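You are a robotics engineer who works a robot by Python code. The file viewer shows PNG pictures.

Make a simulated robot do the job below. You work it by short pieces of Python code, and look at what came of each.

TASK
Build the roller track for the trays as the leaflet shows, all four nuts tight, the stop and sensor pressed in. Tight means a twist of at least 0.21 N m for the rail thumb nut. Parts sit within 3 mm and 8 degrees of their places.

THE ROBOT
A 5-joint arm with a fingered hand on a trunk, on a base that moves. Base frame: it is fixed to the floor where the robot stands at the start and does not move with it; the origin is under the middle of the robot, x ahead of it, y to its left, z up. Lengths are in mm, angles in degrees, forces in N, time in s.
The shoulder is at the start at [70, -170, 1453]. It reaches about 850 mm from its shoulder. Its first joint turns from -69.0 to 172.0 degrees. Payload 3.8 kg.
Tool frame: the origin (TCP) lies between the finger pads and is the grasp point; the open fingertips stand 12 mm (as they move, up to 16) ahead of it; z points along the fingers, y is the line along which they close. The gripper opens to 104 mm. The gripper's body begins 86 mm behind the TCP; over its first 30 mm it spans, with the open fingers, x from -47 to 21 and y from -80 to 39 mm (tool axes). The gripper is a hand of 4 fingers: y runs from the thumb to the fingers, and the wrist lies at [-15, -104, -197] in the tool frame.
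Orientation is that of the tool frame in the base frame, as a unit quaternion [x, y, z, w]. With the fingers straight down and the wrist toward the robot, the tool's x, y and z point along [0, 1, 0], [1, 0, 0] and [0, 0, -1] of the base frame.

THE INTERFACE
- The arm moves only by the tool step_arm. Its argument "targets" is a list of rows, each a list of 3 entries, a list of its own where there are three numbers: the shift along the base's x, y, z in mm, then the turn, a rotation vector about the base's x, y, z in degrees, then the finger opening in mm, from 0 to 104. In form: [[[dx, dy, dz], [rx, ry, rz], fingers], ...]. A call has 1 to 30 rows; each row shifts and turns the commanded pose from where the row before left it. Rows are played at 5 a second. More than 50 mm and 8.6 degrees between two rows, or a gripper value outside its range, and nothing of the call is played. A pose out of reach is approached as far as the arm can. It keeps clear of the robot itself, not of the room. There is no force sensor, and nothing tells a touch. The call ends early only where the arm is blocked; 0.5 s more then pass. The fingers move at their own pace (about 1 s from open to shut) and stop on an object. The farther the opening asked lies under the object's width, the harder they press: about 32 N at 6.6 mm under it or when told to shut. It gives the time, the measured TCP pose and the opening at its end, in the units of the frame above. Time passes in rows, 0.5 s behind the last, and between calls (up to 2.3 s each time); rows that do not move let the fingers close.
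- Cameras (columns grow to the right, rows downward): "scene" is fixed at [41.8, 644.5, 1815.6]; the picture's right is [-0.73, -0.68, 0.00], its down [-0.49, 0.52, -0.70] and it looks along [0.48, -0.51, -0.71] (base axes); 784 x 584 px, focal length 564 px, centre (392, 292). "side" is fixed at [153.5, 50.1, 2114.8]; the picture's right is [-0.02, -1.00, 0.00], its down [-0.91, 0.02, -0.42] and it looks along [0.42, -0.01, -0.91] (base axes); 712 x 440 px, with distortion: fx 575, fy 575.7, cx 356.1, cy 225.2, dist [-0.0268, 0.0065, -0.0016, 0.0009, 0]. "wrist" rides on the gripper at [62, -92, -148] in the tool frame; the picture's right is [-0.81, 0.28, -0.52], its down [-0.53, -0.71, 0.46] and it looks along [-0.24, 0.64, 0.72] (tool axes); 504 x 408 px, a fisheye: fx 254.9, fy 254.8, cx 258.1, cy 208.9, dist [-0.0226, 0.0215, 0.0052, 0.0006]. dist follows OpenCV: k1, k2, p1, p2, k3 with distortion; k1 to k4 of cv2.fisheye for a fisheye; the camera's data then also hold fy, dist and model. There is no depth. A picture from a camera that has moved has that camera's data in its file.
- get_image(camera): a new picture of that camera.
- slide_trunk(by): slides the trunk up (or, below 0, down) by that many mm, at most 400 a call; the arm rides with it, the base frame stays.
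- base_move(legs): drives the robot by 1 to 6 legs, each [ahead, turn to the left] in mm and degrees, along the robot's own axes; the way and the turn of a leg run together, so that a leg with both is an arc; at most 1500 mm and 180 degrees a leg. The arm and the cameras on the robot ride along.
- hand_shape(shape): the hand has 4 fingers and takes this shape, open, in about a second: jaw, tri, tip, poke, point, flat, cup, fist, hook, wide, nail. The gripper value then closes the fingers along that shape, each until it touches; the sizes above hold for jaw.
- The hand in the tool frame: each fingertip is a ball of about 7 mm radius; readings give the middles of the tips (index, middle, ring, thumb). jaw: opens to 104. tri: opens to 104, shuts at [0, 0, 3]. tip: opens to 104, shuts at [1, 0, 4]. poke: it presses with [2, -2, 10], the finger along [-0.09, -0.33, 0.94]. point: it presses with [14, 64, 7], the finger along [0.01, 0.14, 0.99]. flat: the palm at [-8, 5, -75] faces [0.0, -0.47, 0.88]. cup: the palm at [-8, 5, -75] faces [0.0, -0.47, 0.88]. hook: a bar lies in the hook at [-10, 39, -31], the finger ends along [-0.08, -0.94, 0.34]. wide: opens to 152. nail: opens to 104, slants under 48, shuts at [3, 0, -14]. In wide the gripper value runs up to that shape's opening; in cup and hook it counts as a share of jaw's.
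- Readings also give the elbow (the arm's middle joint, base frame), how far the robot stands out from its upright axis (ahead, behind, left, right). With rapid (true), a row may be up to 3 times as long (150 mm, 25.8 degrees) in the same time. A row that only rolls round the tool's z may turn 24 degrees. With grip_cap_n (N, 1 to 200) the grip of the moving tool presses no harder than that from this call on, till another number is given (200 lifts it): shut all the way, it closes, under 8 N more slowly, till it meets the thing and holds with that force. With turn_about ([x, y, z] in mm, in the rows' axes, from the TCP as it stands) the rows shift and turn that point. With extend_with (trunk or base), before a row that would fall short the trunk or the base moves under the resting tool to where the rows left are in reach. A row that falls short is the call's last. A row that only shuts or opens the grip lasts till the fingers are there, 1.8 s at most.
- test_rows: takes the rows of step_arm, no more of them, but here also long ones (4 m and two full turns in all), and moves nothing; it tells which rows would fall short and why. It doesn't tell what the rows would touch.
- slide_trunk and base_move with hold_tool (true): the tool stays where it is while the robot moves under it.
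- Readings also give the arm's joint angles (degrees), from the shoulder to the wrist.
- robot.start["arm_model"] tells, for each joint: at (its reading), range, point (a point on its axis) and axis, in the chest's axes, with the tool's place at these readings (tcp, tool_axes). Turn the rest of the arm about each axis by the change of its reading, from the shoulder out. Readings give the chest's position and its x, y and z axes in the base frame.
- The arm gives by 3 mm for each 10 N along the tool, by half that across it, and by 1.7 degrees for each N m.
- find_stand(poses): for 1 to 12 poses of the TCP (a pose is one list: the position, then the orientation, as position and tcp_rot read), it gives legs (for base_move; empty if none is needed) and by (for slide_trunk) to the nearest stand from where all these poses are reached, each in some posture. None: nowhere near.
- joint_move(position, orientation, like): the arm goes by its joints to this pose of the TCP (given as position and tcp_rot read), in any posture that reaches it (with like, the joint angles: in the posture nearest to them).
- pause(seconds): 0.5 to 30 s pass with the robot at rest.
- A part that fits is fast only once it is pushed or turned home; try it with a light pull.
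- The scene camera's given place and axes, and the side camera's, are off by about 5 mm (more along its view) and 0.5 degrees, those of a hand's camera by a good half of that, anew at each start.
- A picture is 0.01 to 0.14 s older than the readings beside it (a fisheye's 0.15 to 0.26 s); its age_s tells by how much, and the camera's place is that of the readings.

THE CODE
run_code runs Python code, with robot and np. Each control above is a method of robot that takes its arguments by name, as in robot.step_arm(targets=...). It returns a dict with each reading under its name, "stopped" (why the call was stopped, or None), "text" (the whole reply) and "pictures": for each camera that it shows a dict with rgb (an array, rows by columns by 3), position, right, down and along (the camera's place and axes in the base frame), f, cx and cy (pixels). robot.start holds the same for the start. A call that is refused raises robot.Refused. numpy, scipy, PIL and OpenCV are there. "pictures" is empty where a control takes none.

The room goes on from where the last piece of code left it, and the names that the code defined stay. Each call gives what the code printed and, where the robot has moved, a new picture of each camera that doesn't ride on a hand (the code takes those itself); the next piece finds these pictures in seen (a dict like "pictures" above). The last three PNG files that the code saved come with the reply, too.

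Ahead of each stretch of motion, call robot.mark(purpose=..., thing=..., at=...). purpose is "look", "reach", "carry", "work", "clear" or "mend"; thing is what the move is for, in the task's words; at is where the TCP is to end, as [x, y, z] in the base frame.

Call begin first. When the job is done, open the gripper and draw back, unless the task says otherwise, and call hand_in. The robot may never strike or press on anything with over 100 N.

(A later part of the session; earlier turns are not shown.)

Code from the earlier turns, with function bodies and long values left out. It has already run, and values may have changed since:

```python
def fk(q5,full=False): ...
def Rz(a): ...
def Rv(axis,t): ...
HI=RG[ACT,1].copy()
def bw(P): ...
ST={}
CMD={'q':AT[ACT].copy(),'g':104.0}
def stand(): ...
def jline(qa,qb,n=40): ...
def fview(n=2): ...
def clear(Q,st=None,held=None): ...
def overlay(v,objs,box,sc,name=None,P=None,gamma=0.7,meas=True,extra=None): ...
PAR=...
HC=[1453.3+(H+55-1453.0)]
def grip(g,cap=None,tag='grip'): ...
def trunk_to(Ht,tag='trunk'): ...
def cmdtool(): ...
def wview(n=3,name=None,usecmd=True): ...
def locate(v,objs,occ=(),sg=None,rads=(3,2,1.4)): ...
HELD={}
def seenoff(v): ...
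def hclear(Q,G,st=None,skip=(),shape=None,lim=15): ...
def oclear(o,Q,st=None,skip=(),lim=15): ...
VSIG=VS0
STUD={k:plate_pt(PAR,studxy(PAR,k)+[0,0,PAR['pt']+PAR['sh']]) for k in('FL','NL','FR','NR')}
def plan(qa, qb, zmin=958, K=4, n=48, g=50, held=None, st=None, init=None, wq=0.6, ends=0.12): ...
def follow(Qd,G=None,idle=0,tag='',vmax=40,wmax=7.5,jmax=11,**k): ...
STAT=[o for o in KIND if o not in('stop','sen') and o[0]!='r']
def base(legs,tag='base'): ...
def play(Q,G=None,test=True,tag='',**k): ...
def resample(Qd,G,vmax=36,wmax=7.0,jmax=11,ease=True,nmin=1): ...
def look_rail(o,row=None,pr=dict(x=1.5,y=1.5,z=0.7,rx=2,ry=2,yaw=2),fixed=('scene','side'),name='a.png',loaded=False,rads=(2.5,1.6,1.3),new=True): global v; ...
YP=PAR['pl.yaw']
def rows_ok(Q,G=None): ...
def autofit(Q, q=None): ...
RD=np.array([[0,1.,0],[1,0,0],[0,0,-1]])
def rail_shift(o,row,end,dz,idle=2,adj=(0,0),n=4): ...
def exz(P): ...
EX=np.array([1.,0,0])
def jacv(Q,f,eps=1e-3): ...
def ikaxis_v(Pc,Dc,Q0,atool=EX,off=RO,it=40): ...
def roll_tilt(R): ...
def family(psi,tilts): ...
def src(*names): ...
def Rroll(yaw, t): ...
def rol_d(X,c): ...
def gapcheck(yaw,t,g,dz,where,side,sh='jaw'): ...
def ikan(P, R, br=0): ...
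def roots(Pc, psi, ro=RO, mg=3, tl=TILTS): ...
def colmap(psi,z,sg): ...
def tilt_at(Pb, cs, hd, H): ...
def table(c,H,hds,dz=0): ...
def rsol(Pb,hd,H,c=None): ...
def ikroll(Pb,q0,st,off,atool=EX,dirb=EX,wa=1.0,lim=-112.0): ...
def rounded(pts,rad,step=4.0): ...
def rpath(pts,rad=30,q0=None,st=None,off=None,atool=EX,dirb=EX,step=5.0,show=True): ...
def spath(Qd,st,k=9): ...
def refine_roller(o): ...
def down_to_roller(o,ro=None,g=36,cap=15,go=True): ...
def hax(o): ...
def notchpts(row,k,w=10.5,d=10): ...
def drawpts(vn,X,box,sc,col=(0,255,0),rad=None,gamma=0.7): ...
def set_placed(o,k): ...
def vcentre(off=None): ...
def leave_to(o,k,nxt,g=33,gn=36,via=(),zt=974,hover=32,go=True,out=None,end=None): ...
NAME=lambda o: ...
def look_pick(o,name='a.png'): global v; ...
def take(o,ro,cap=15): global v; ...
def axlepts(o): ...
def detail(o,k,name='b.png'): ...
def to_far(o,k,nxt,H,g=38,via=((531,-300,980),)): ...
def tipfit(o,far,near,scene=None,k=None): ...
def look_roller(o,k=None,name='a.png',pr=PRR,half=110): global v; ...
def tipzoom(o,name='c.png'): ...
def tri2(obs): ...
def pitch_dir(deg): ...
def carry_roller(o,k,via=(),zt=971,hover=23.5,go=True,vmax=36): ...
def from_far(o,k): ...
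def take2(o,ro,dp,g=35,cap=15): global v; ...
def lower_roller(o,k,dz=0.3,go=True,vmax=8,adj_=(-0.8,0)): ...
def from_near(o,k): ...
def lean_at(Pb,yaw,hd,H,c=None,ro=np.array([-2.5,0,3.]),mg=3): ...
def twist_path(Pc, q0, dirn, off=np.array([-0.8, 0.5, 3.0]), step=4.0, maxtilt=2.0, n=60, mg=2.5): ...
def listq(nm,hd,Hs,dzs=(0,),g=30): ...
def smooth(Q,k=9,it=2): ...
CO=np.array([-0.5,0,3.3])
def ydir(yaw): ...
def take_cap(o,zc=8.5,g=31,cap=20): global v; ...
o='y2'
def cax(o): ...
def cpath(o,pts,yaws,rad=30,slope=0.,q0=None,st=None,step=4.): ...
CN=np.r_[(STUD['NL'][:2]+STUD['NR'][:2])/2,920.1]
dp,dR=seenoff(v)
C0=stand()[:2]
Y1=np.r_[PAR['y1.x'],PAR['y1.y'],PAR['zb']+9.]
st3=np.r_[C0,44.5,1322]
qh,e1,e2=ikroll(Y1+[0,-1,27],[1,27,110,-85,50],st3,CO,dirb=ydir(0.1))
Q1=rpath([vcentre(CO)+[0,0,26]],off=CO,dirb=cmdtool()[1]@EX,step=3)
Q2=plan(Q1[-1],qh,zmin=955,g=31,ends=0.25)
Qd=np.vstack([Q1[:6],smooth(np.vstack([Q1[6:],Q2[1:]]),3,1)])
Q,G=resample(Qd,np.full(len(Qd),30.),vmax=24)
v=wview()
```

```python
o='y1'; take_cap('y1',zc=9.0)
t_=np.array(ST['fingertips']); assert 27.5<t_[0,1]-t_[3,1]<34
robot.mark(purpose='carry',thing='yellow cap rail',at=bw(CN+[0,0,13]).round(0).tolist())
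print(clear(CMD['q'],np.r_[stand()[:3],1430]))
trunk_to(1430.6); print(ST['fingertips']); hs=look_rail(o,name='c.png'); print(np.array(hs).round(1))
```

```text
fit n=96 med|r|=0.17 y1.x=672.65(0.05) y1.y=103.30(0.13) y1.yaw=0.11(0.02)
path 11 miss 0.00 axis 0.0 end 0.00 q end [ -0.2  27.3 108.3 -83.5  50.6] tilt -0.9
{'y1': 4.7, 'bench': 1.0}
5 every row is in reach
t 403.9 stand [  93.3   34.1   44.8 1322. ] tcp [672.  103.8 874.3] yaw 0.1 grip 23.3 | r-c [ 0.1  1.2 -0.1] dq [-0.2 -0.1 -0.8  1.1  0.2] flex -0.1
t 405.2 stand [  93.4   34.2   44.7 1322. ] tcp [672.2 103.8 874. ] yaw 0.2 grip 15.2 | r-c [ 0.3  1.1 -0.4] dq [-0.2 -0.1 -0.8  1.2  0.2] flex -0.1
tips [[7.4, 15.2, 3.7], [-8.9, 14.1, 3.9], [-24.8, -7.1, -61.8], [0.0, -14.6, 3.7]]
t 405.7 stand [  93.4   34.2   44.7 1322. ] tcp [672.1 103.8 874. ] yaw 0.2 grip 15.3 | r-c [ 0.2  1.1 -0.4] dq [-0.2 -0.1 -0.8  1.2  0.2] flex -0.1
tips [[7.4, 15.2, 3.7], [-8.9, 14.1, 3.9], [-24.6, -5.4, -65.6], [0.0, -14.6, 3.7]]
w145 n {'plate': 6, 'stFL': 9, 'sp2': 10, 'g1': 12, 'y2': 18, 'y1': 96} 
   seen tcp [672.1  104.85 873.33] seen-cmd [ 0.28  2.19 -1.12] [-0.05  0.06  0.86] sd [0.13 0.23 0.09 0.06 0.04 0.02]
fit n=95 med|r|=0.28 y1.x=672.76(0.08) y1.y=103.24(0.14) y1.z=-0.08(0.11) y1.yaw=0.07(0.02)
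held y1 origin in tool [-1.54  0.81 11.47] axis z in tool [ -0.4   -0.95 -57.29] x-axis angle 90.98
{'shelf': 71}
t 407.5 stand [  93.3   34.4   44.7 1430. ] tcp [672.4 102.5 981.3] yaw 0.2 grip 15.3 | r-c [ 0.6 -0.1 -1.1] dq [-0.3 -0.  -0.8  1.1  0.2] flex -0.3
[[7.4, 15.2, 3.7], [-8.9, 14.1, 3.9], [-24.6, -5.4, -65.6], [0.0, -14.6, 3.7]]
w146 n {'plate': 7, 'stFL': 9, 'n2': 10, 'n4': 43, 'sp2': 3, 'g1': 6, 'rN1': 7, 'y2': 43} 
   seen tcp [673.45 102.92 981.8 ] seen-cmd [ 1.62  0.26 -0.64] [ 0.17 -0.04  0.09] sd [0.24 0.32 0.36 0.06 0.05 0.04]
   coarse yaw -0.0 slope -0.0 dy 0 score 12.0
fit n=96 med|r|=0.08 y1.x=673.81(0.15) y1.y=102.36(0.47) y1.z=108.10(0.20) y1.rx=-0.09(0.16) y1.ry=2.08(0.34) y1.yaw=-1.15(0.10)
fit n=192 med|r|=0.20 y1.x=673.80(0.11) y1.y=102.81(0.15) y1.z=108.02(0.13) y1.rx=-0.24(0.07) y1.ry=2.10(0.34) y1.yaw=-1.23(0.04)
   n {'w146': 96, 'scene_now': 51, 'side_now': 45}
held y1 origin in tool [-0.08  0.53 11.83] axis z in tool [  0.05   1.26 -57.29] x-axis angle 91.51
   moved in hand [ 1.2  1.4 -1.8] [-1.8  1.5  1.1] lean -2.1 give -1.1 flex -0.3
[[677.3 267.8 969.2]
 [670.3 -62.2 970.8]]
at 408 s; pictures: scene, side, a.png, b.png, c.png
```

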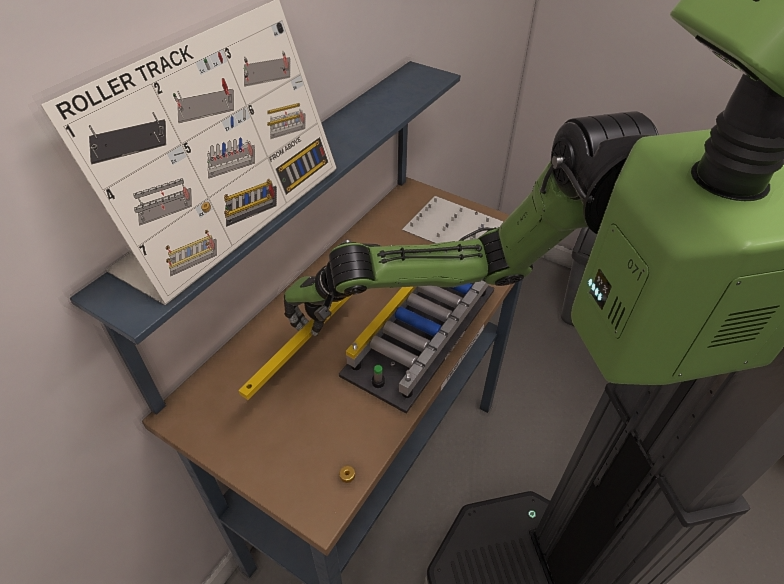

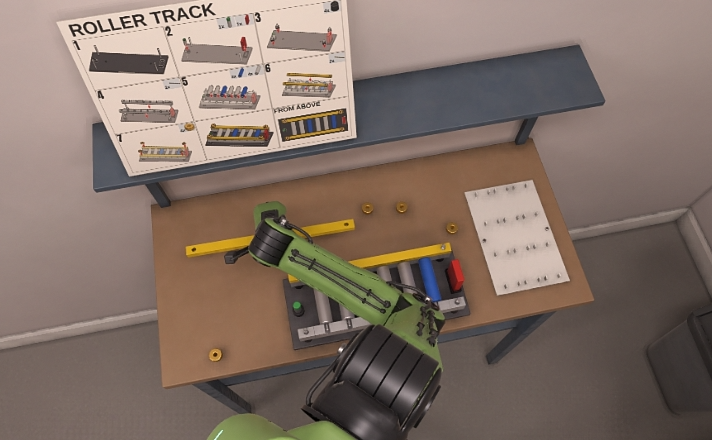

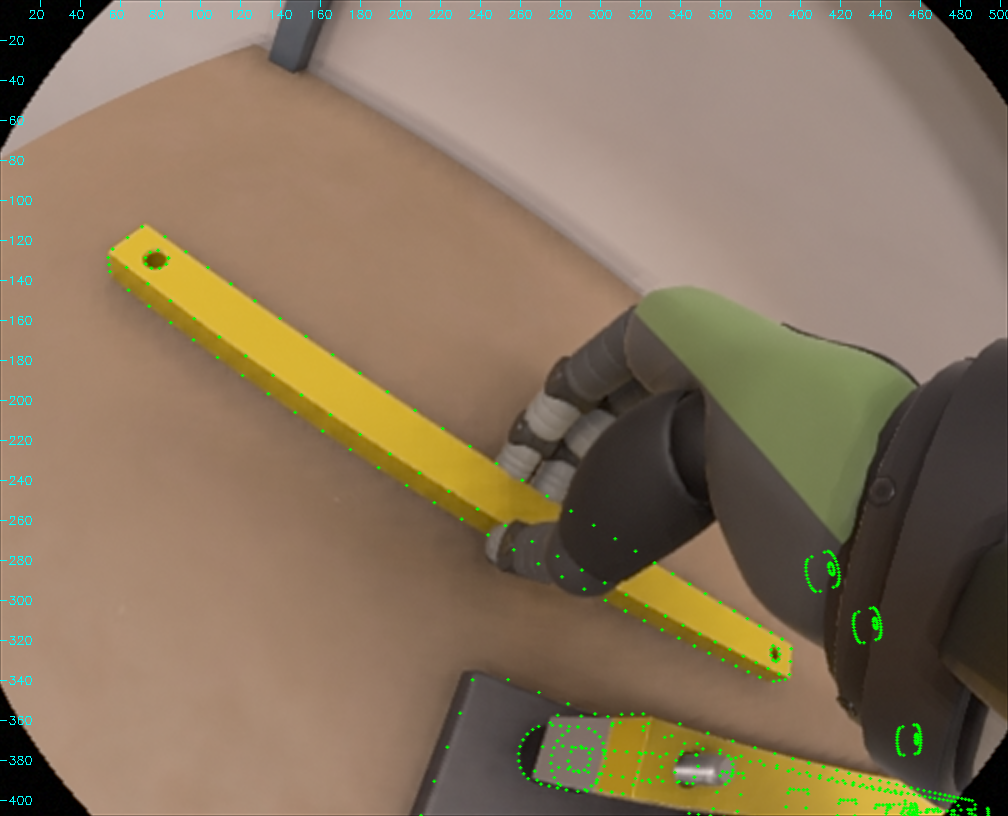

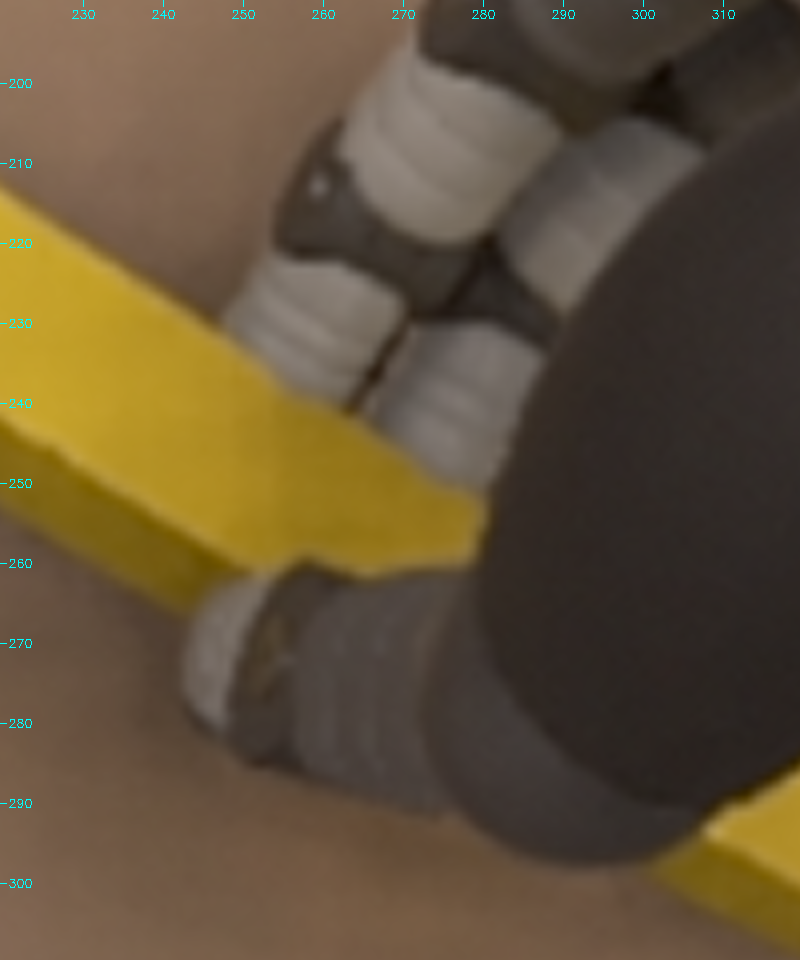

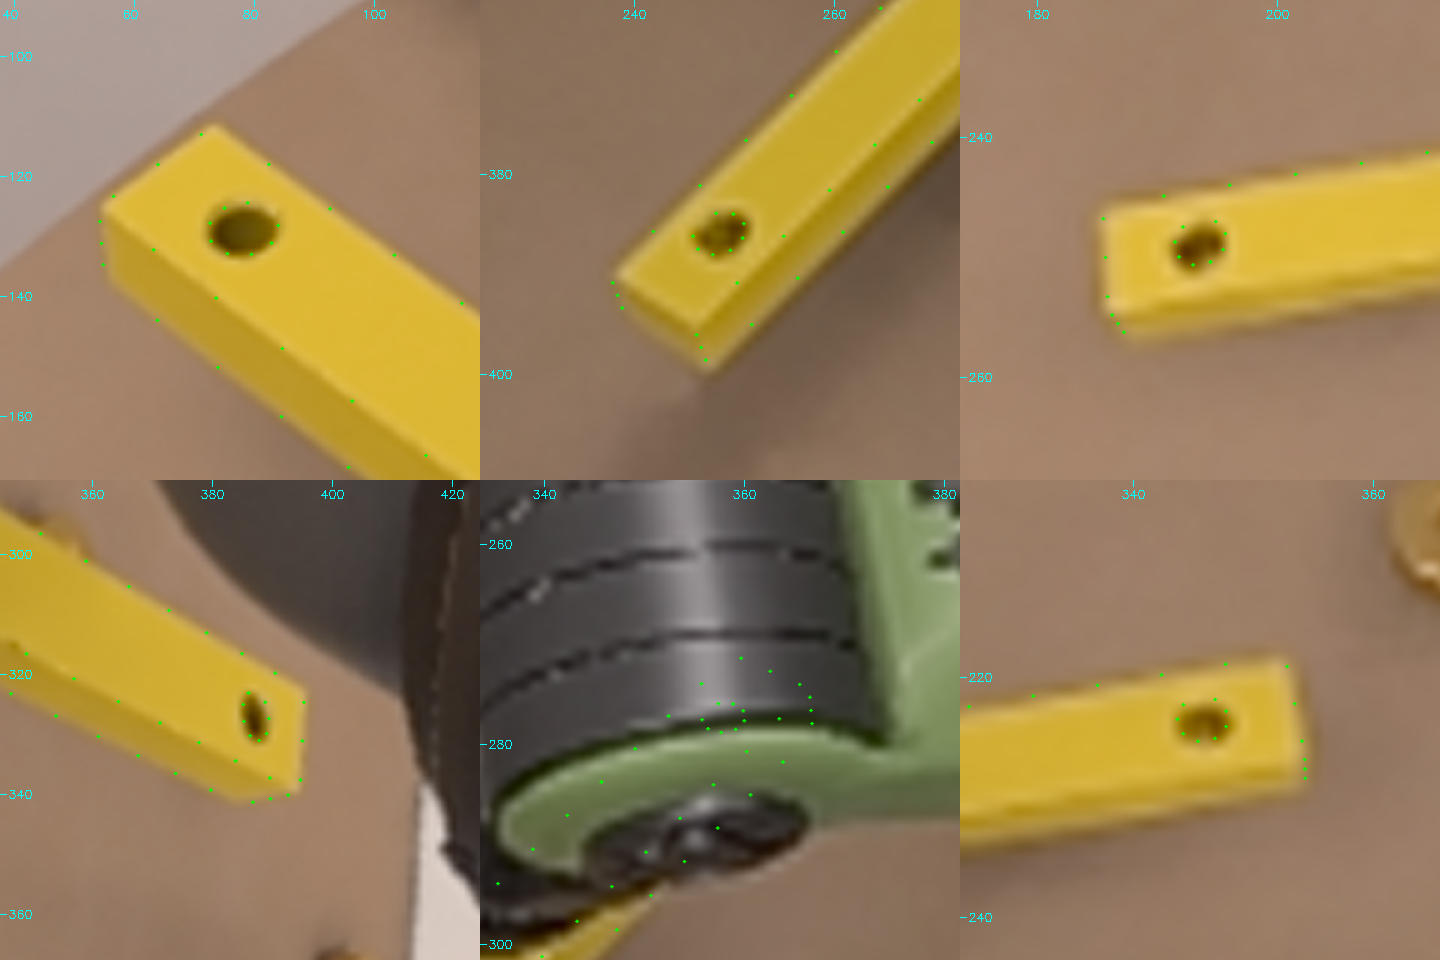

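```python
for h in np.linspace(44.7,18,8): print(oclear(o,CMD['q'][None],np.r_[stand()[:2],h,stand()[3]],lim=26),end=' ')
base([[0,18-stand()[2]]])
Qd=cpath(o,[[560,-122,973],np.r_[CN[:2]-[0.5,1.2],972],np.r_[CN[:2]-[0.5,1.2],960]],YP,rad=[40,10],slope=-0.8)
print(clear(Qd),oclear(o,Qd,lim=24),hclear(Qd,12,skip=(o,),lim=15)); spath(Qd,stand(),5)
Q,G=resample(Qd,np.zeros(len(Qd)),vmax=24,wmax=4); ok=rows_ok(Q); print(len(Q),ok)
if ok.startswith('every'):
    follow(Qd,0,idle=2,tag='carry cap',vmax=24,wmax=4); print(ST['fingertips']); hs=look_rail(o,'N')
```

```text
{} {} {} {} {} {} {} {} sync [-0.3 -0.6 -0.4] off sheet [-0.8 -0.5 -0.4]
t 409.7 stand [  93.2   34.8   18.1 1430. ] tcp [ 641.4 -165.3  982.4] yaw -26.7 grip 14.6 | r-c [ 1.  -1.1  0.4] dq [-0.2 -0.  -0.6  0.9  0.4] flex 0.0
path 49 miss 0.00 axis 0.0 lean 0.8..1.9 end 1.7 q end [-29.4  21.6 134.  -72.2  32.6]
{} {'stNL': 12.8, 'stNR': 17.4} {}
   [ 641. -164.  982.] z axis [-0.02  0.   -1.  ] yaw -26 [ -0.  27. 108. -83.  51.]
   [ 598. -141.  984.] z axis [-0.02 -0.   -1.  ] yaw -20 [ -7.  26. 117. -83.  47.]
   [ 554. -122.  985.] z axis [-0.02 -0.   -1.  ] yaw -13 [-14.  24. 125. -82.  43.]
   [ 507. -110.  984.] z axis [-0.03 -0.01 -1.  ] yaw -5 [-22.  23. 132. -79.  38.]
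   [ 468. -101.  972.] z axis [-0.03 -0.01 -1.  ] yaw 1 [-29.  22. 134. -72.  33.]
10 every row is in reach
t 412.2 stand [  93.2   34.8   18.1 1430. ] tcp [ 470.8 -100.8  972.2] yaw 1.2 grip 14.6 | r-c [2.4 0.5 0.4] dq [ 0.1 -0.2 -0.7  0.5  0.1] flex -0.0
[[8.4, 15.3, 2.3], [-9.0, 14.6, 4.5], [-25.2, -4.0, -65.4], [0.0, -14.6, 3.7]]
w147 n {'plate': 6, 'stFL': 9, 'stNL': 6, 'stNR': 7, 'n2': 39, 'sen': 25, 'stop': 4, 'sp1': 10, 'sp2': 15, 'sp4': 9, 'g1': 16, 'g2': 69, 'rN1': 21, 'rF2': 22, 'rN2': 26, 'y2': 46} 
   seen tcp [ 470.14 -100.14  972.22] seen-cmd [1.69 1.16 0.37] [ 0.1   0.16 -0.21] sd [0.22 0.21 0.11 0.04 0.04 0.02]
   coarse yaw 0.3 slope -0.0 dy 0 score 12.0
fit n=93 med|r|=0.13 y1.x=470.45(0.15) y1.y=-100.99(0.49) y1.z=98.37(0.21) y1.rx=-0.40(0.17) y1.ry=3.03(0.35) y1.yaw=0.55(0.10)
fit n=129 med|r|=0.17 y1.x=470.46(0.10) y1.y=-100.73(0.15) y1.z=98.32(0.13) y1.rx=-0.49(0.05) y1.ry=3.03(0.35) y1.yaw=0.51(0.04)
   n {'w147': 93, 'scene_now': 33, 'side_now': 3}
held y1 origin in tool [-0.48  0.7  11.94] axis z in tool [ -0.14   1.19 -57.29] x-axis angle 90.70
   moved in hand [-2.1 -0.4  0.6] [ 2.5 -0.4 -0.8] lean -3.0 give 0.4 flex -0.0
   L hole - stud [-0.34 -0.43 14.09]  R hole - stud [ 3.01 -0.41 16.76]
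at 412 s; pictures: scene, side, a.png
```

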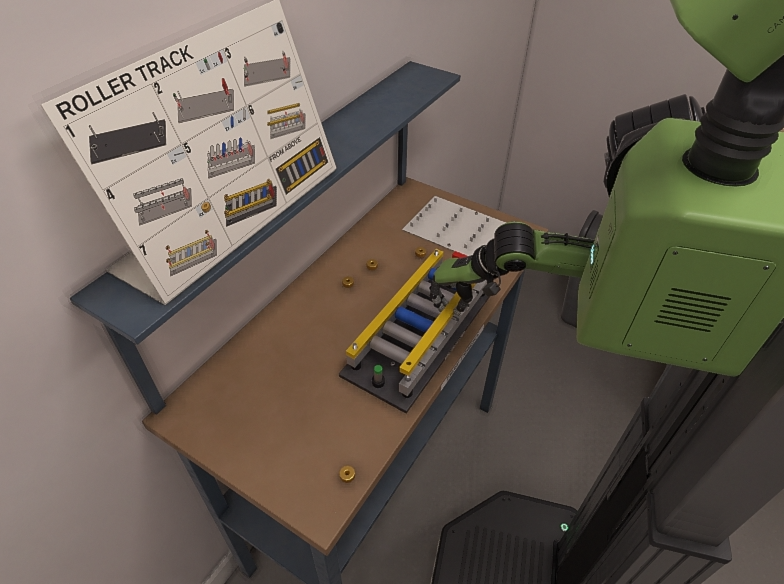

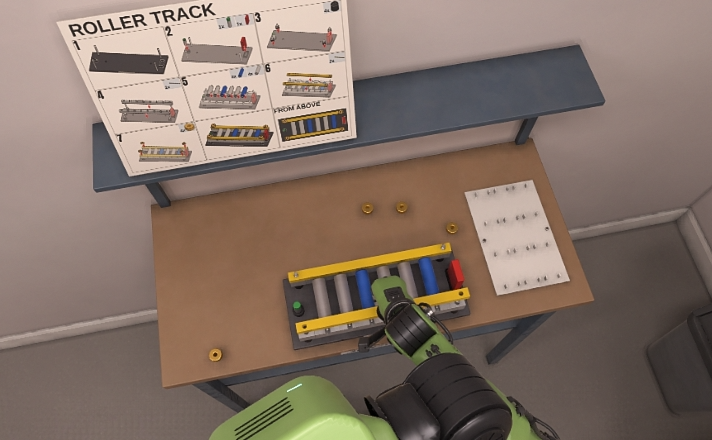

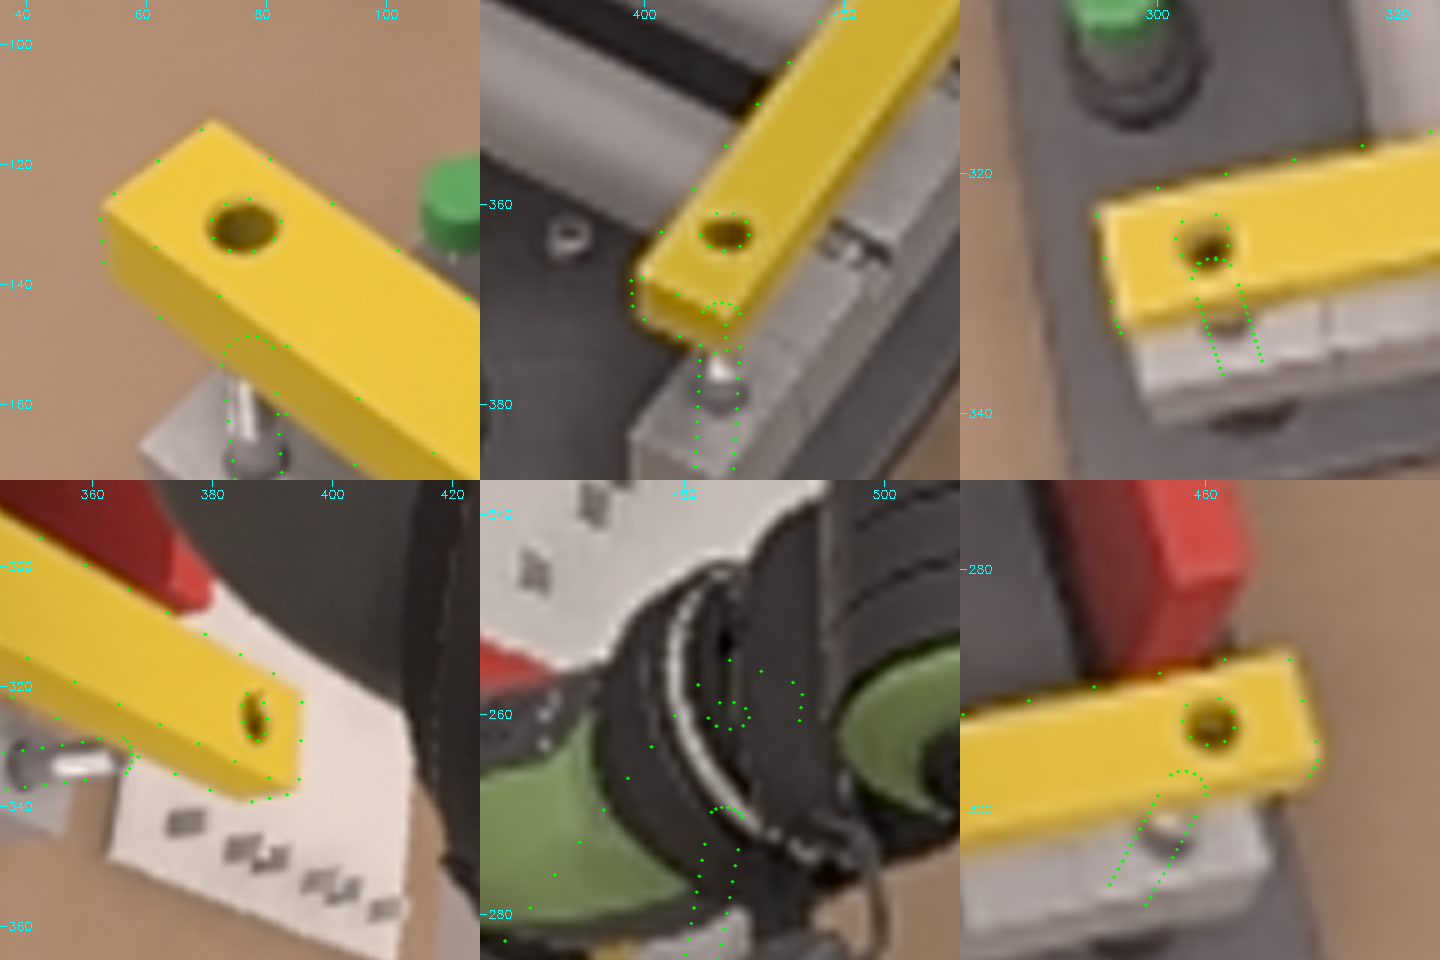

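```python
def cap_align(o,row,zL,slope=-0.8,n=4):
    dp,dR=seenoff(v); L,R_=STUD[row+'L'],STUD[row+'R']; yaw=np.degrees(np.arctan2(-(L[0]-R_[0]),L[1]-R_[1])); d=Rz(yaw)@np.array([0,np.cos(np.radians(slope)),np.sin(np.radians(slope))])
    T_=(L+R_)/2+[0,0,zL-165*d[2]]-dp; q,e1,e2=ikroll(T_,CMD['q'],stand(),HELD[o][1],cax(o),dR.T@d); print(q.round(1),e1,e2)
    Qd=jline(CMD['q'],q,n); play(np.vstack([Qd[1:],Qd[-1:],Qd[-1:]]),0,tag='line up')
cap_align(o,'N',6.0); hs=look_rail(o,'N')
```

```text
[-28.5  20.5 132.7 -73.4  31.7] 1.530555893832145e-13 7.24678496081542e-15
t 413.3 stand [  93.2   34.8   18.1 1430. ] tcp [ 468.9 -100.5  963.6] yaw 0.6 grip 14.6 | r-c [ 1.5  0.3 -1.1] dq [ 0.1 -0.3 -0.9  0.8  0.1] flex -0.0
w148 n {'plate': 7, 'sock': 4, 'stFL': 8, 'stNR': 4, 'n2': 41, 'sen': 32, 'stop': 3, 'sp1': 10, 'sp2': 13, 'sp4': 10, 'g1': 16, 'g2': 63, 'rF1': 4, 'rN1': 23, 'rF2': 27, 'rN2': 29, 'y2': 47} 
   seen tcp [468.93 -99.31 963.95] seen-cmd [ 1.54  1.47 -0.76] [ 0.12  0.16 -0.07] sd [0.21 0.2  0.11 0.04 0.04 0.02]
   coarse yaw -0.0 slope -0.0 dy 0 score 12.0
fit n=95 med|r|=0.11 y1.x=468.92(0.14) y1.y=-100.37(0.48) y1.z=90.06(0.22) y1.rx=-0.82(0.17) y1.ry=4.54(0.34) y1.yaw=0.10(0.10)
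fit n=129 med|r|=0.11 y1.x=468.89(0.10) y1.y=-100.48(0.14) y1.z=90.11(0.13) y1.rx=-0.78(0.05) y1.ry=4.58(0.34) y1.yaw=0.12(0.03)
   n {'w148': 94, 'scene_now': 35, 'side_now': 0}
held y1 origin in tool [-0.99  0.63 11.91] axis z in tool [ -0.14   1.27 -57.29] x-axis angle 90.63
   moved in hand [-0.3 -0.5  0.1] [ 0.1 -0.5  0. ] lean -4.6 give -1.1 flex -0.0
   L hole - stud [-0.85 -0.19  4.99]  R hole - stud [ 0.36 -0.16  9.44]
at 413 s; pictures: scene, side, a.png
```

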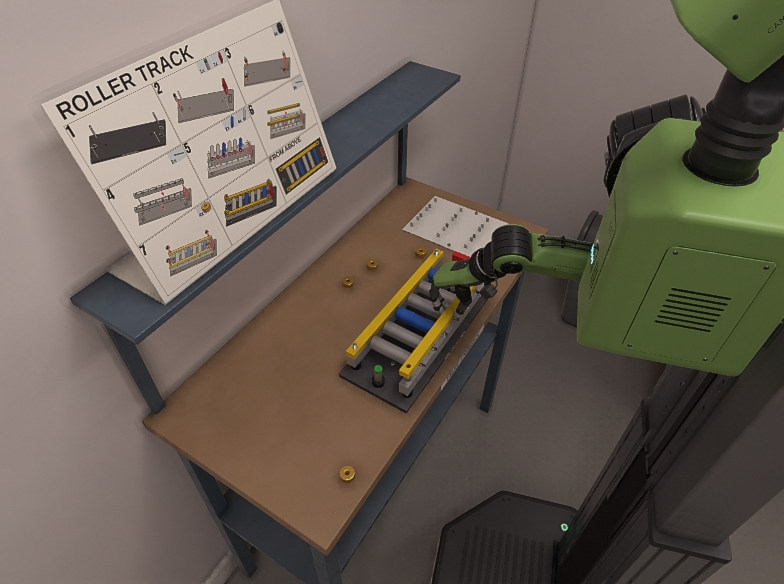

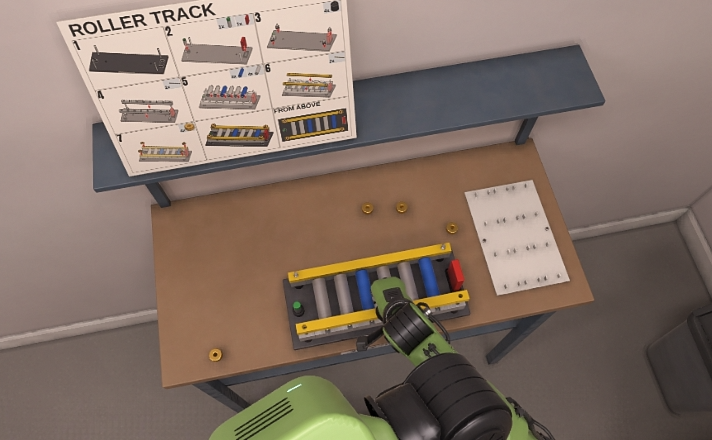

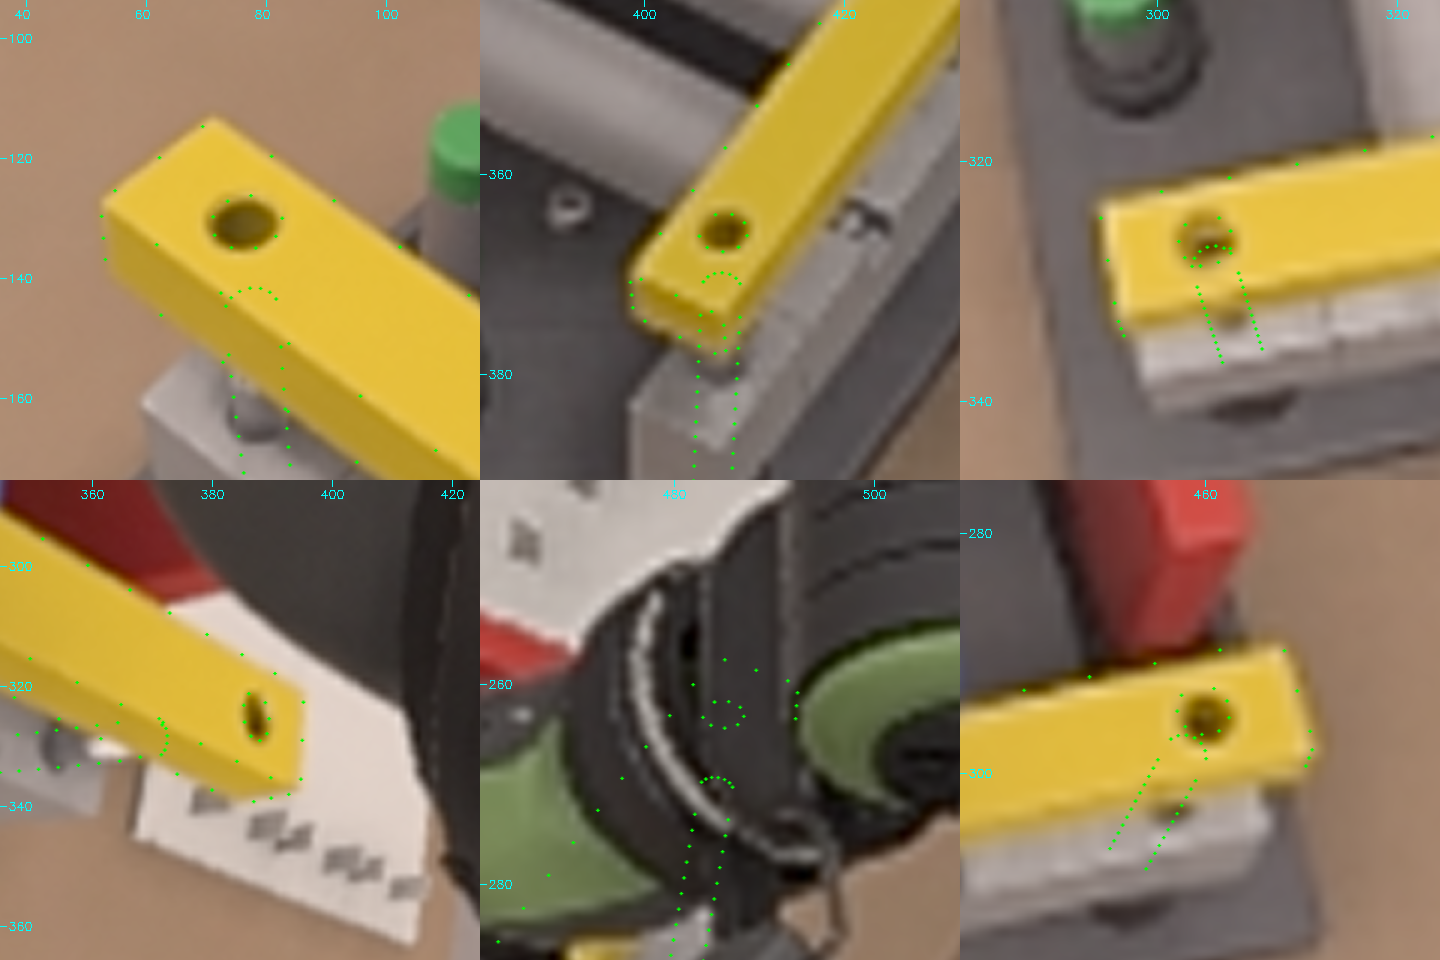

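```python
trunk_to(HC[0]-13); hs=look_rail(o,'N')
```

```text
t 414.1 stand [  93.2   34.8   18.1 1417. ] tcp [ 469.4 -100.5  950. ] yaw 0.6 grip 14.6 | r-c [ 2.   0.2 -1.7] dq [ 0.1 -0.5 -1.2  1.1 -0. ] flex -0.0
w149 n {'plate': 7, 'sock': 14, 'stFL': 8, 'n2': 44, 'sen': 33, 'sp1': 11, 'sp2': 12, 'sp4': 10, 'g1': 15, 'g2': 56, 'rF1': 5, 'rN1': 29, 'rF2': 29, 'rN2': 32, 'y2': 47} 
   seen tcp [468.57 -98.85 951.31] seen-cmd [ 1.18  1.94 -0.41] [ 0.17  0.21 -0.17] sd [0.19 0.19 0.11 0.04 0.04 0.02]
   coarse yaw -0.3 slope -0.0 dy 0 score 12.0
fit n=93 med|r|=0.10 y1.x=468.52(0.14) y1.y=-99.94(0.48) y1.z=77.56(0.22) y1.rx=-0.46(0.17) y1.ry=4.55(0.35) y1.yaw=-0.02(0.10)
fit n=131 med|r|=0.12 y1.x=468.49(0.10) y1.y=-99.74(0.15) y1.z=77.54(0.13) y1.rx=-0.52(0.05) y1.ry=4.64(0.35) y1.yaw=-0.05(0.04)
   n {'w149': 92, 'scene_now': 32, 'side_now': 7}
held y1 origin in tool [-0.73  0.61 11.82] axis z in tool [ -0.35   1.27 -57.28] x-axis angle 90.70
   moved in hand [0.2 0.3 0.7] [-0.3  0.3 -0.5] lean -4.6 give -1.7 flex -0.0
   L hole - stud [-0.72  0.56 -6.87]  R hole - stud [-0.55  0.57 -3.84]
at 414 s; pictures: scene, side, a.png
```

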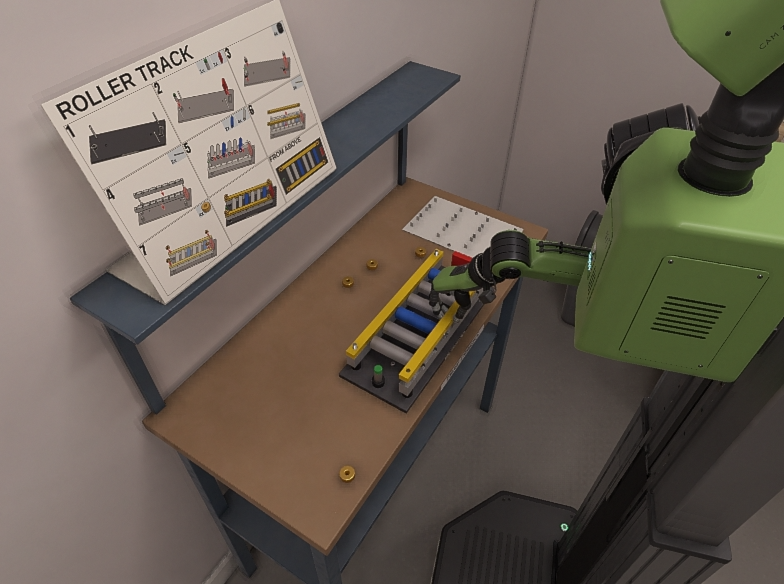

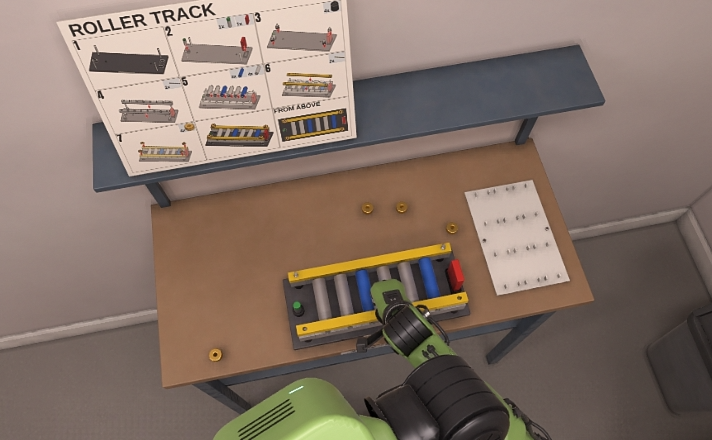

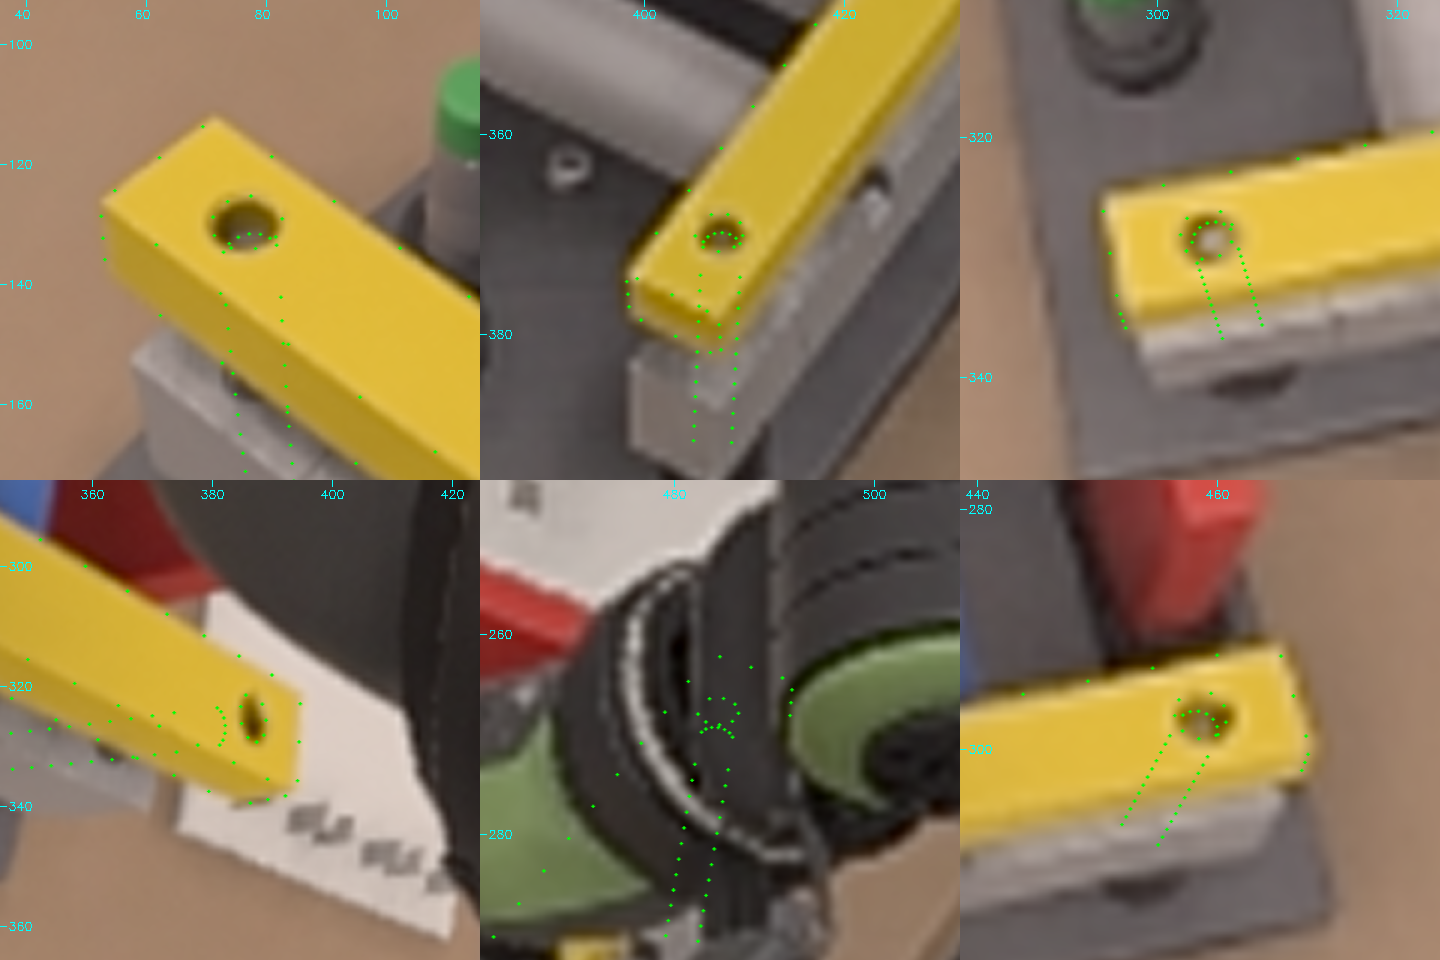

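```python
dp,dR=seenoff(v)
for d in(15,16,17,18,19): print(d,hclear(CMD['q'][None],15,stand()+np.r_[dp[:2],0,dp[2]-d],skip=(o,),lim=5),hclear(CMD['q'][None],27,stand()+np.r_[dp[:2],0,dp[2]-d],skip=(o,),lim=5))
trunk_to(HC[0]-15.5); hs=look_rail(o,'N')
```

```text
15 {'rF3': 1.6, 'rN2': 0.5} {'rF3': 1.5, 'rN2': 0.2}
16 {'g2': 4.1, 'rF3': 0.9, 'rN2': -0.2} {'rF3': 0.8, 'rN2': -0.5}
17 {'g2': 3.2, 'rF3': 0.3, 'rN2': -0.9} {'rF3': 0.1, 'rN2': -1.2}
18 {'g2': 2.2, 'rF3': -0.4, 'rN2': -1.6} {'rF3': -0.5, 'rN2': -1.9}
19 {'g2': 1.3, 'rF3': -1.0, 'rN2': -2.2} {'g2': 4.8, 'rF3': -1.1, 'rN2': -2.5}
t 414.9 stand [  93.2   34.5   18.1 1401.5] tcp [ 468.4 -100.9  936.8] yaw 0.6 grip 14.7 | r-c [ 1.  -0.1  0.6] dq [ 0.1 -0.3 -1.1  1.1  0.1] flex 0.1
w150 n {'plate': 37, 'sock': 23, 'stFL': 7, 'stNL': 9, 'stNR': 7, 'n2': 42, 'sen': 33, 'sp1': 11, 'sp2': 10, 'sp4': 10, 'g1': 14, 'g2': 33, 'rN1': 31, 'rF2': 31, 'rN2': 26, 'y2': 44} 
   seen tcp [468.66 -99.42 935.2 ] seen-cmd [ 1.27  1.36 -1.02] [ 0.22  0.11 -0.16] sd [0.17 0.16 0.09 0.04 0.04 0.02]
   coarse yaw -0.3 slope -0.4 dy 0 score 11.9
fit n=94 med|r|=0.10 y1.x=468.82(0.14) y1.y=-100.24(0.46) y1.z=61.21(0.22) y1.rx=-0.34(0.16) y1.ry=3.97(0.35) y1.yaw=-0.04(0.10)
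fit n=141 med|r|=0.11 y1.x=468.76(0.10) y1.y=-100.42(0.14) y1.z=61.31(0.13) y1.rx=-0.30(0.06) y1.ry=3.92(0.34) y1.yaw=-0.02(0.04)
   n {'w150': 93, 'scene_now': 29, 'side_now': 19}
held y1 origin in tool [-0.84  0.78 11.94] axis z in tool [ -0.52   0.64 -57.29] x-axis angle 90.67
   moved in hand [ 0.1 -0.1  0.4] [ 0.2 -0.1 -0.6] lean -3.9 give 0.6 flex 0.1
   L hole - stud [ -0.51  -0.11 -22.46]  R hole - stud [ -0.22  -0.11 -20.71]
at 415 s; pictures: scene, side, a.png
```

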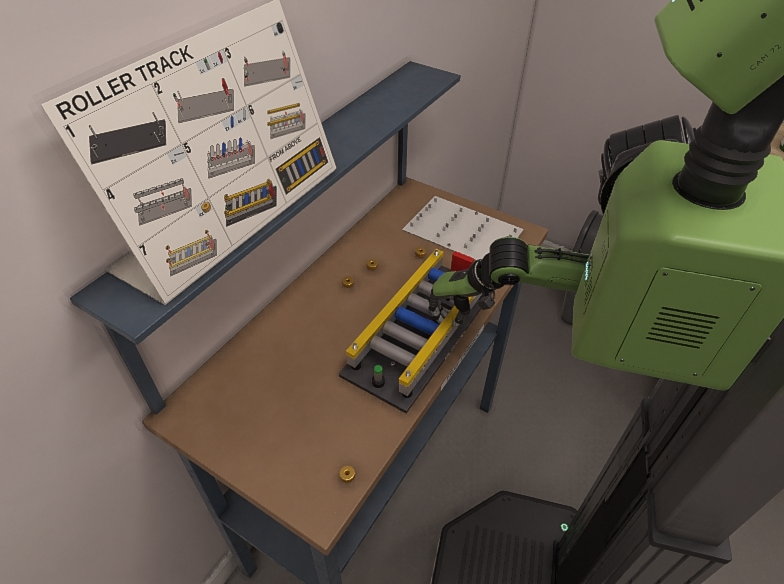

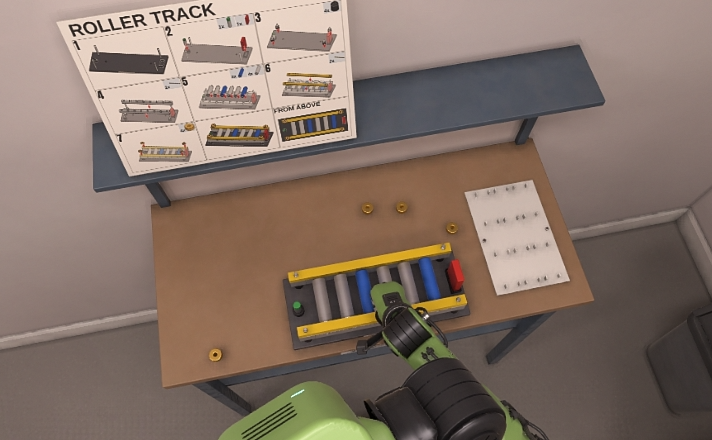

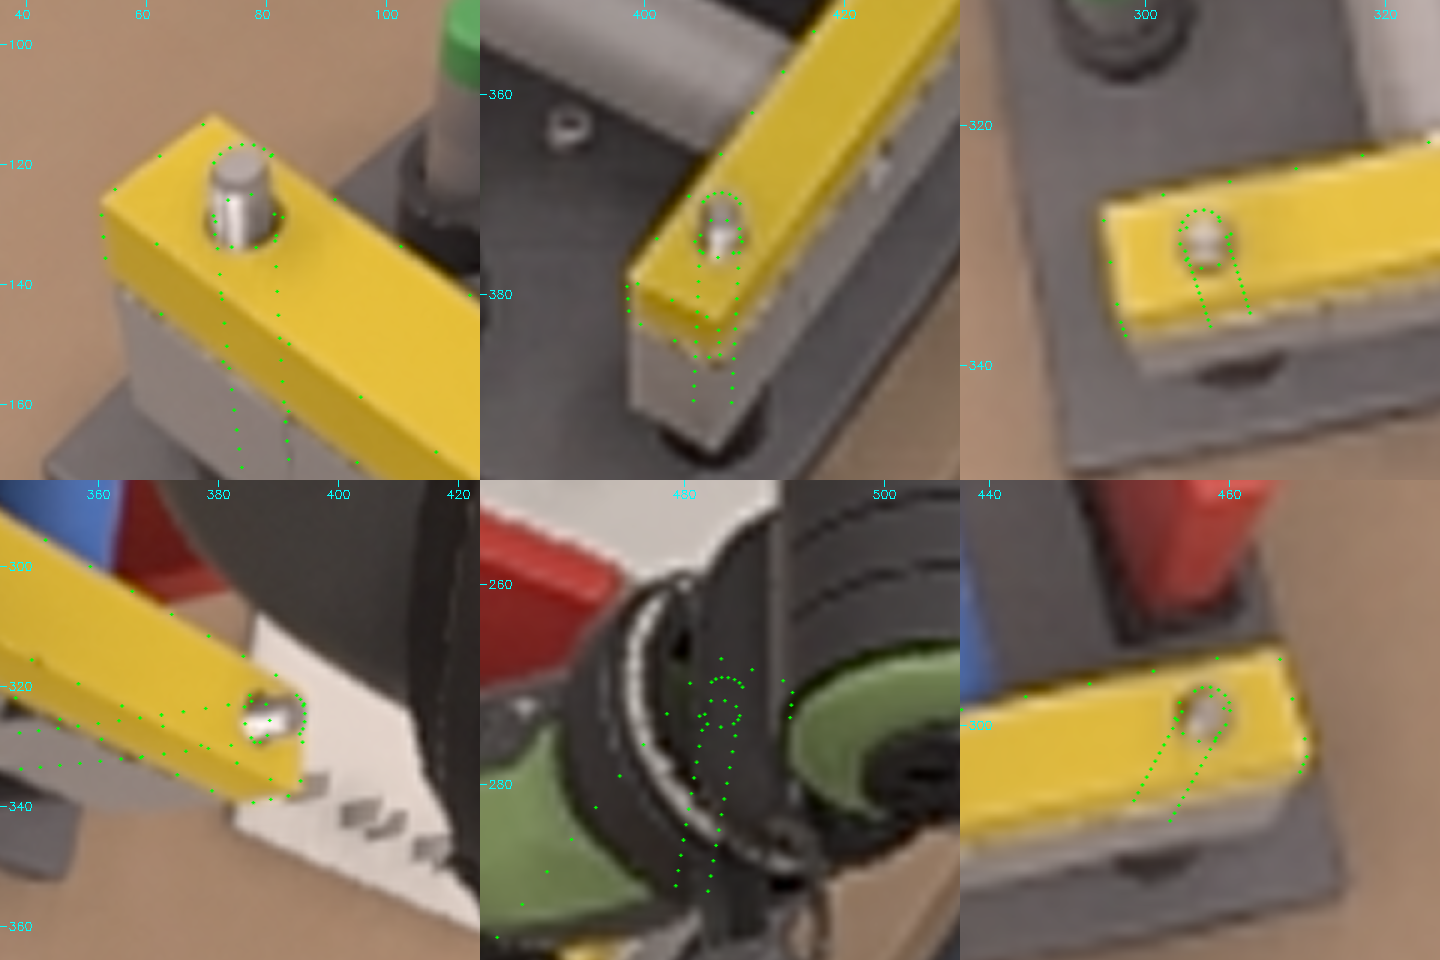

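```python
C0=stand()[:2]; NO=np.array([-0.3,0.8,3.5]); PSI=np.arange(-180,100.1,4.); RPS=Rv('z',PSI)@RD
def upright(Pc,mg=4):
    # upright tool over a chest-frame point: yaws (relative) and joints that do it exactly
    out=[]
    for br in(0,1):
        Q,res=ikan(Pc-RPS@NO,RPS,br); j=np.nonzero(res[:-1]*res[1:]<=0)[0]
        for k in j:
            w=res[k]/(res[k]-res[k+1]+1e-12); q=Q[k]*(1-w)+Q[k+1]*w
            if (q>np.array([-66,-10,14,-115,-172])+mg).all() and (q<HI-mg).all() and np.abs(Q[k]-Q[k+1]).max()<25: out.append((PSI[k]+4*w,q))
    return out
def chest(Pb,st): return Rz(-st[2])@(np.array(Pb,float)-[st[0],st[1],st[3]])
NUT={o_:np.r_[PAR[o_+'.x'],PAR[o_+'.y'],PAR['zb']+8.5] for o_ in('n1','n2','n3','n4')}
hds=list(range(0,101,6))
for nm,P_ in list(NUT.items())+[(k,STUD[k]+[0,0,8.5]) for k in('FL','NL','FR','NR')]:
    print(nm,'radius %.0f angle %.0f'%(np.hypot(*(P_[:2]-C0)),np.degrees(np.arctan2(P_[1]-C0[1],P_[0]-C0[0])))); print('   hd  '+' '.join('%9d'%h for h in hds))
    for H in(1330,1390,1420,1450,1480):
        print('  %4d '%H+' '.join('%9s'%'/'.join('%.0f'%y_ for y_,_ in upright(chest(P_,[*C0,h,H]))[:2]) for h in hds))
```

```text
-18       -21       -18        -4   -125/16
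  1450                                                                                         4        -2        -8       -13       -17       -19       -18       -12    -131/1
  1480                                                                                         4        -2        -7       -12       -16       -18       -18  -146/-15   -137/-8
n2 radius 680 angle -14
   hd          0         6        12        18        24        30        36        42        48        54        60        66        72        78        84        90        96
  1330        -1       -12       -23       -35       -49       -66       -93                            13        17        17        12                                     -53
  1390        -1       -11       -21       -32       -43       -57       -77      -160                       -62/-12        -7        -8                                     -71
  1420        -1       -10       -20       -30       -41       -53       -70      -102                       -45/-37   -70/-21       -20       -25                 -54       -81
  1450        -1       -10       -19       -28       -39       -50       -63       -85                                 -64/-37   -80/-32   -91/-36      -100       -67       -92
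  1480                  -9       -18       -27       -36       -46       -58       -73      -121                                 -77/-46       -89       -99  -107/-82      -115
n3 radius 690 angle -21
   hd          0         6        12        18        24        30        36        42        48        54        60        66        72        78        84        90        96
  1330       -14       -25       -37       -51       -69       -98                             9        13        11         6                                     -62       -90
  1390       -13       -23       -34       -46       -60       -81      -150                       -62/-16       -12       -14                                     -78      -101
  1420       -12       -22       -32       -43       -56       -73      -110                                 -70/-25       -25                           -62       -87          
  1450       -11       -21       -30       -41       -52       -66       -90                                 -61/-43   -79/-37       -91      -100  -109/-75  -116/-97      -123
  1480                 -20       -29       -38       -49       -61       -77      -123                                 -75/-53       -88       -98      -107      -113          
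n4 radius 667 angle -32
   hd          0         6        12        18        24        30        36        42        48        54        60        66        72        78        84        90        96
  1330       -34       -47       -64       -92                            19        23        23        19        11                           -43       -81                    
  1390       -30       -42       -56       -75                                  -63/-6        -2        -3        -8                           -64       -95                    
  1420       -29       -40       -52       -67       -99                       -53/-26   -72/-15       -14                                     -77                              
  1450       -27       -37       -48       -61       -82                                 -68/-30   -82/-26       -92                           -89                          -138
  1480       -26       -35       -45       -56       -70      -135                       -60/-50   -80/-39       -91      -100  -109/-76      -116      -124                    
FL radius 501 angle 3
   hd          0         6        12        18        24        30        36        42        48        54        60        66        72        78        84        90        96
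  1330                                       7        -5       -17       -29   -43/-15       -62                                                                                
  1390                                       6        -4       -14       -25       -36       -49   -70/-21                                                                      
  1420                                       5        -4       -13       -23       -32       -43       -56       -43       -60                                                  
  1450                                       5        -4       -12       -21       -29       -37       -44        25       -67       -74                                        
  1480                                       5        -3       -11       -19       -26       -33       -37       -22    -92/21       -82       -86                              
NL radius 377 angle 5
   hd          0         6        12        18        24        30        36        42        48        54        60        66        72        78        84        90        96
  1330                                                                           40/93                                                                                          
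  1390                                                          -1        -8                                                                                                    
  1420                                                          -1        -7       -11       -12         3                                              -114                    
  1450                                                 5        -1        -6       -10       -11        -6                                    -123      -120                    
  1480                                                 4        -1        -6        -9       -10        -8         3                          -129      -126      -126          
FR radius 583 angle -31
   hd          0         6        12        18        24        30        36        42        48        54        60        66        72        78        84        90        96
  1330       -33   -49/-12    -70/38        81                                                                                                                     -90          
  1390       -29       -43       -59       -88        49                                                                                                                        
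  1420       -27       -39       -54       -77       -21                                                                                                 -65                    
  1450       -26       -37       -49       -67              -40/16        32                                                                                                    
  1480       -24  -175/-34       -45       -58  -117/-89              -57/11        21        25                                      11                                        
NR radius 481 angle -39
   hd          0         6        12        18        24        30        36        42        48        54        60        66        72        78        84        90        96
  1330    -40/18       -57                                                                                                                                                      
  1390       -33       -44   -60/-22       -47                                                                                                                                  
  1420       -29       -38     -46/1                 -65                                                                                                                        
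  1450       -26       -33       -36        30       -84       -80                                                                                                              
  1480       -24       -29       -31       -10   -106/25       -91       -92
at 415 s; pictures: none, as the robot has not moved
```

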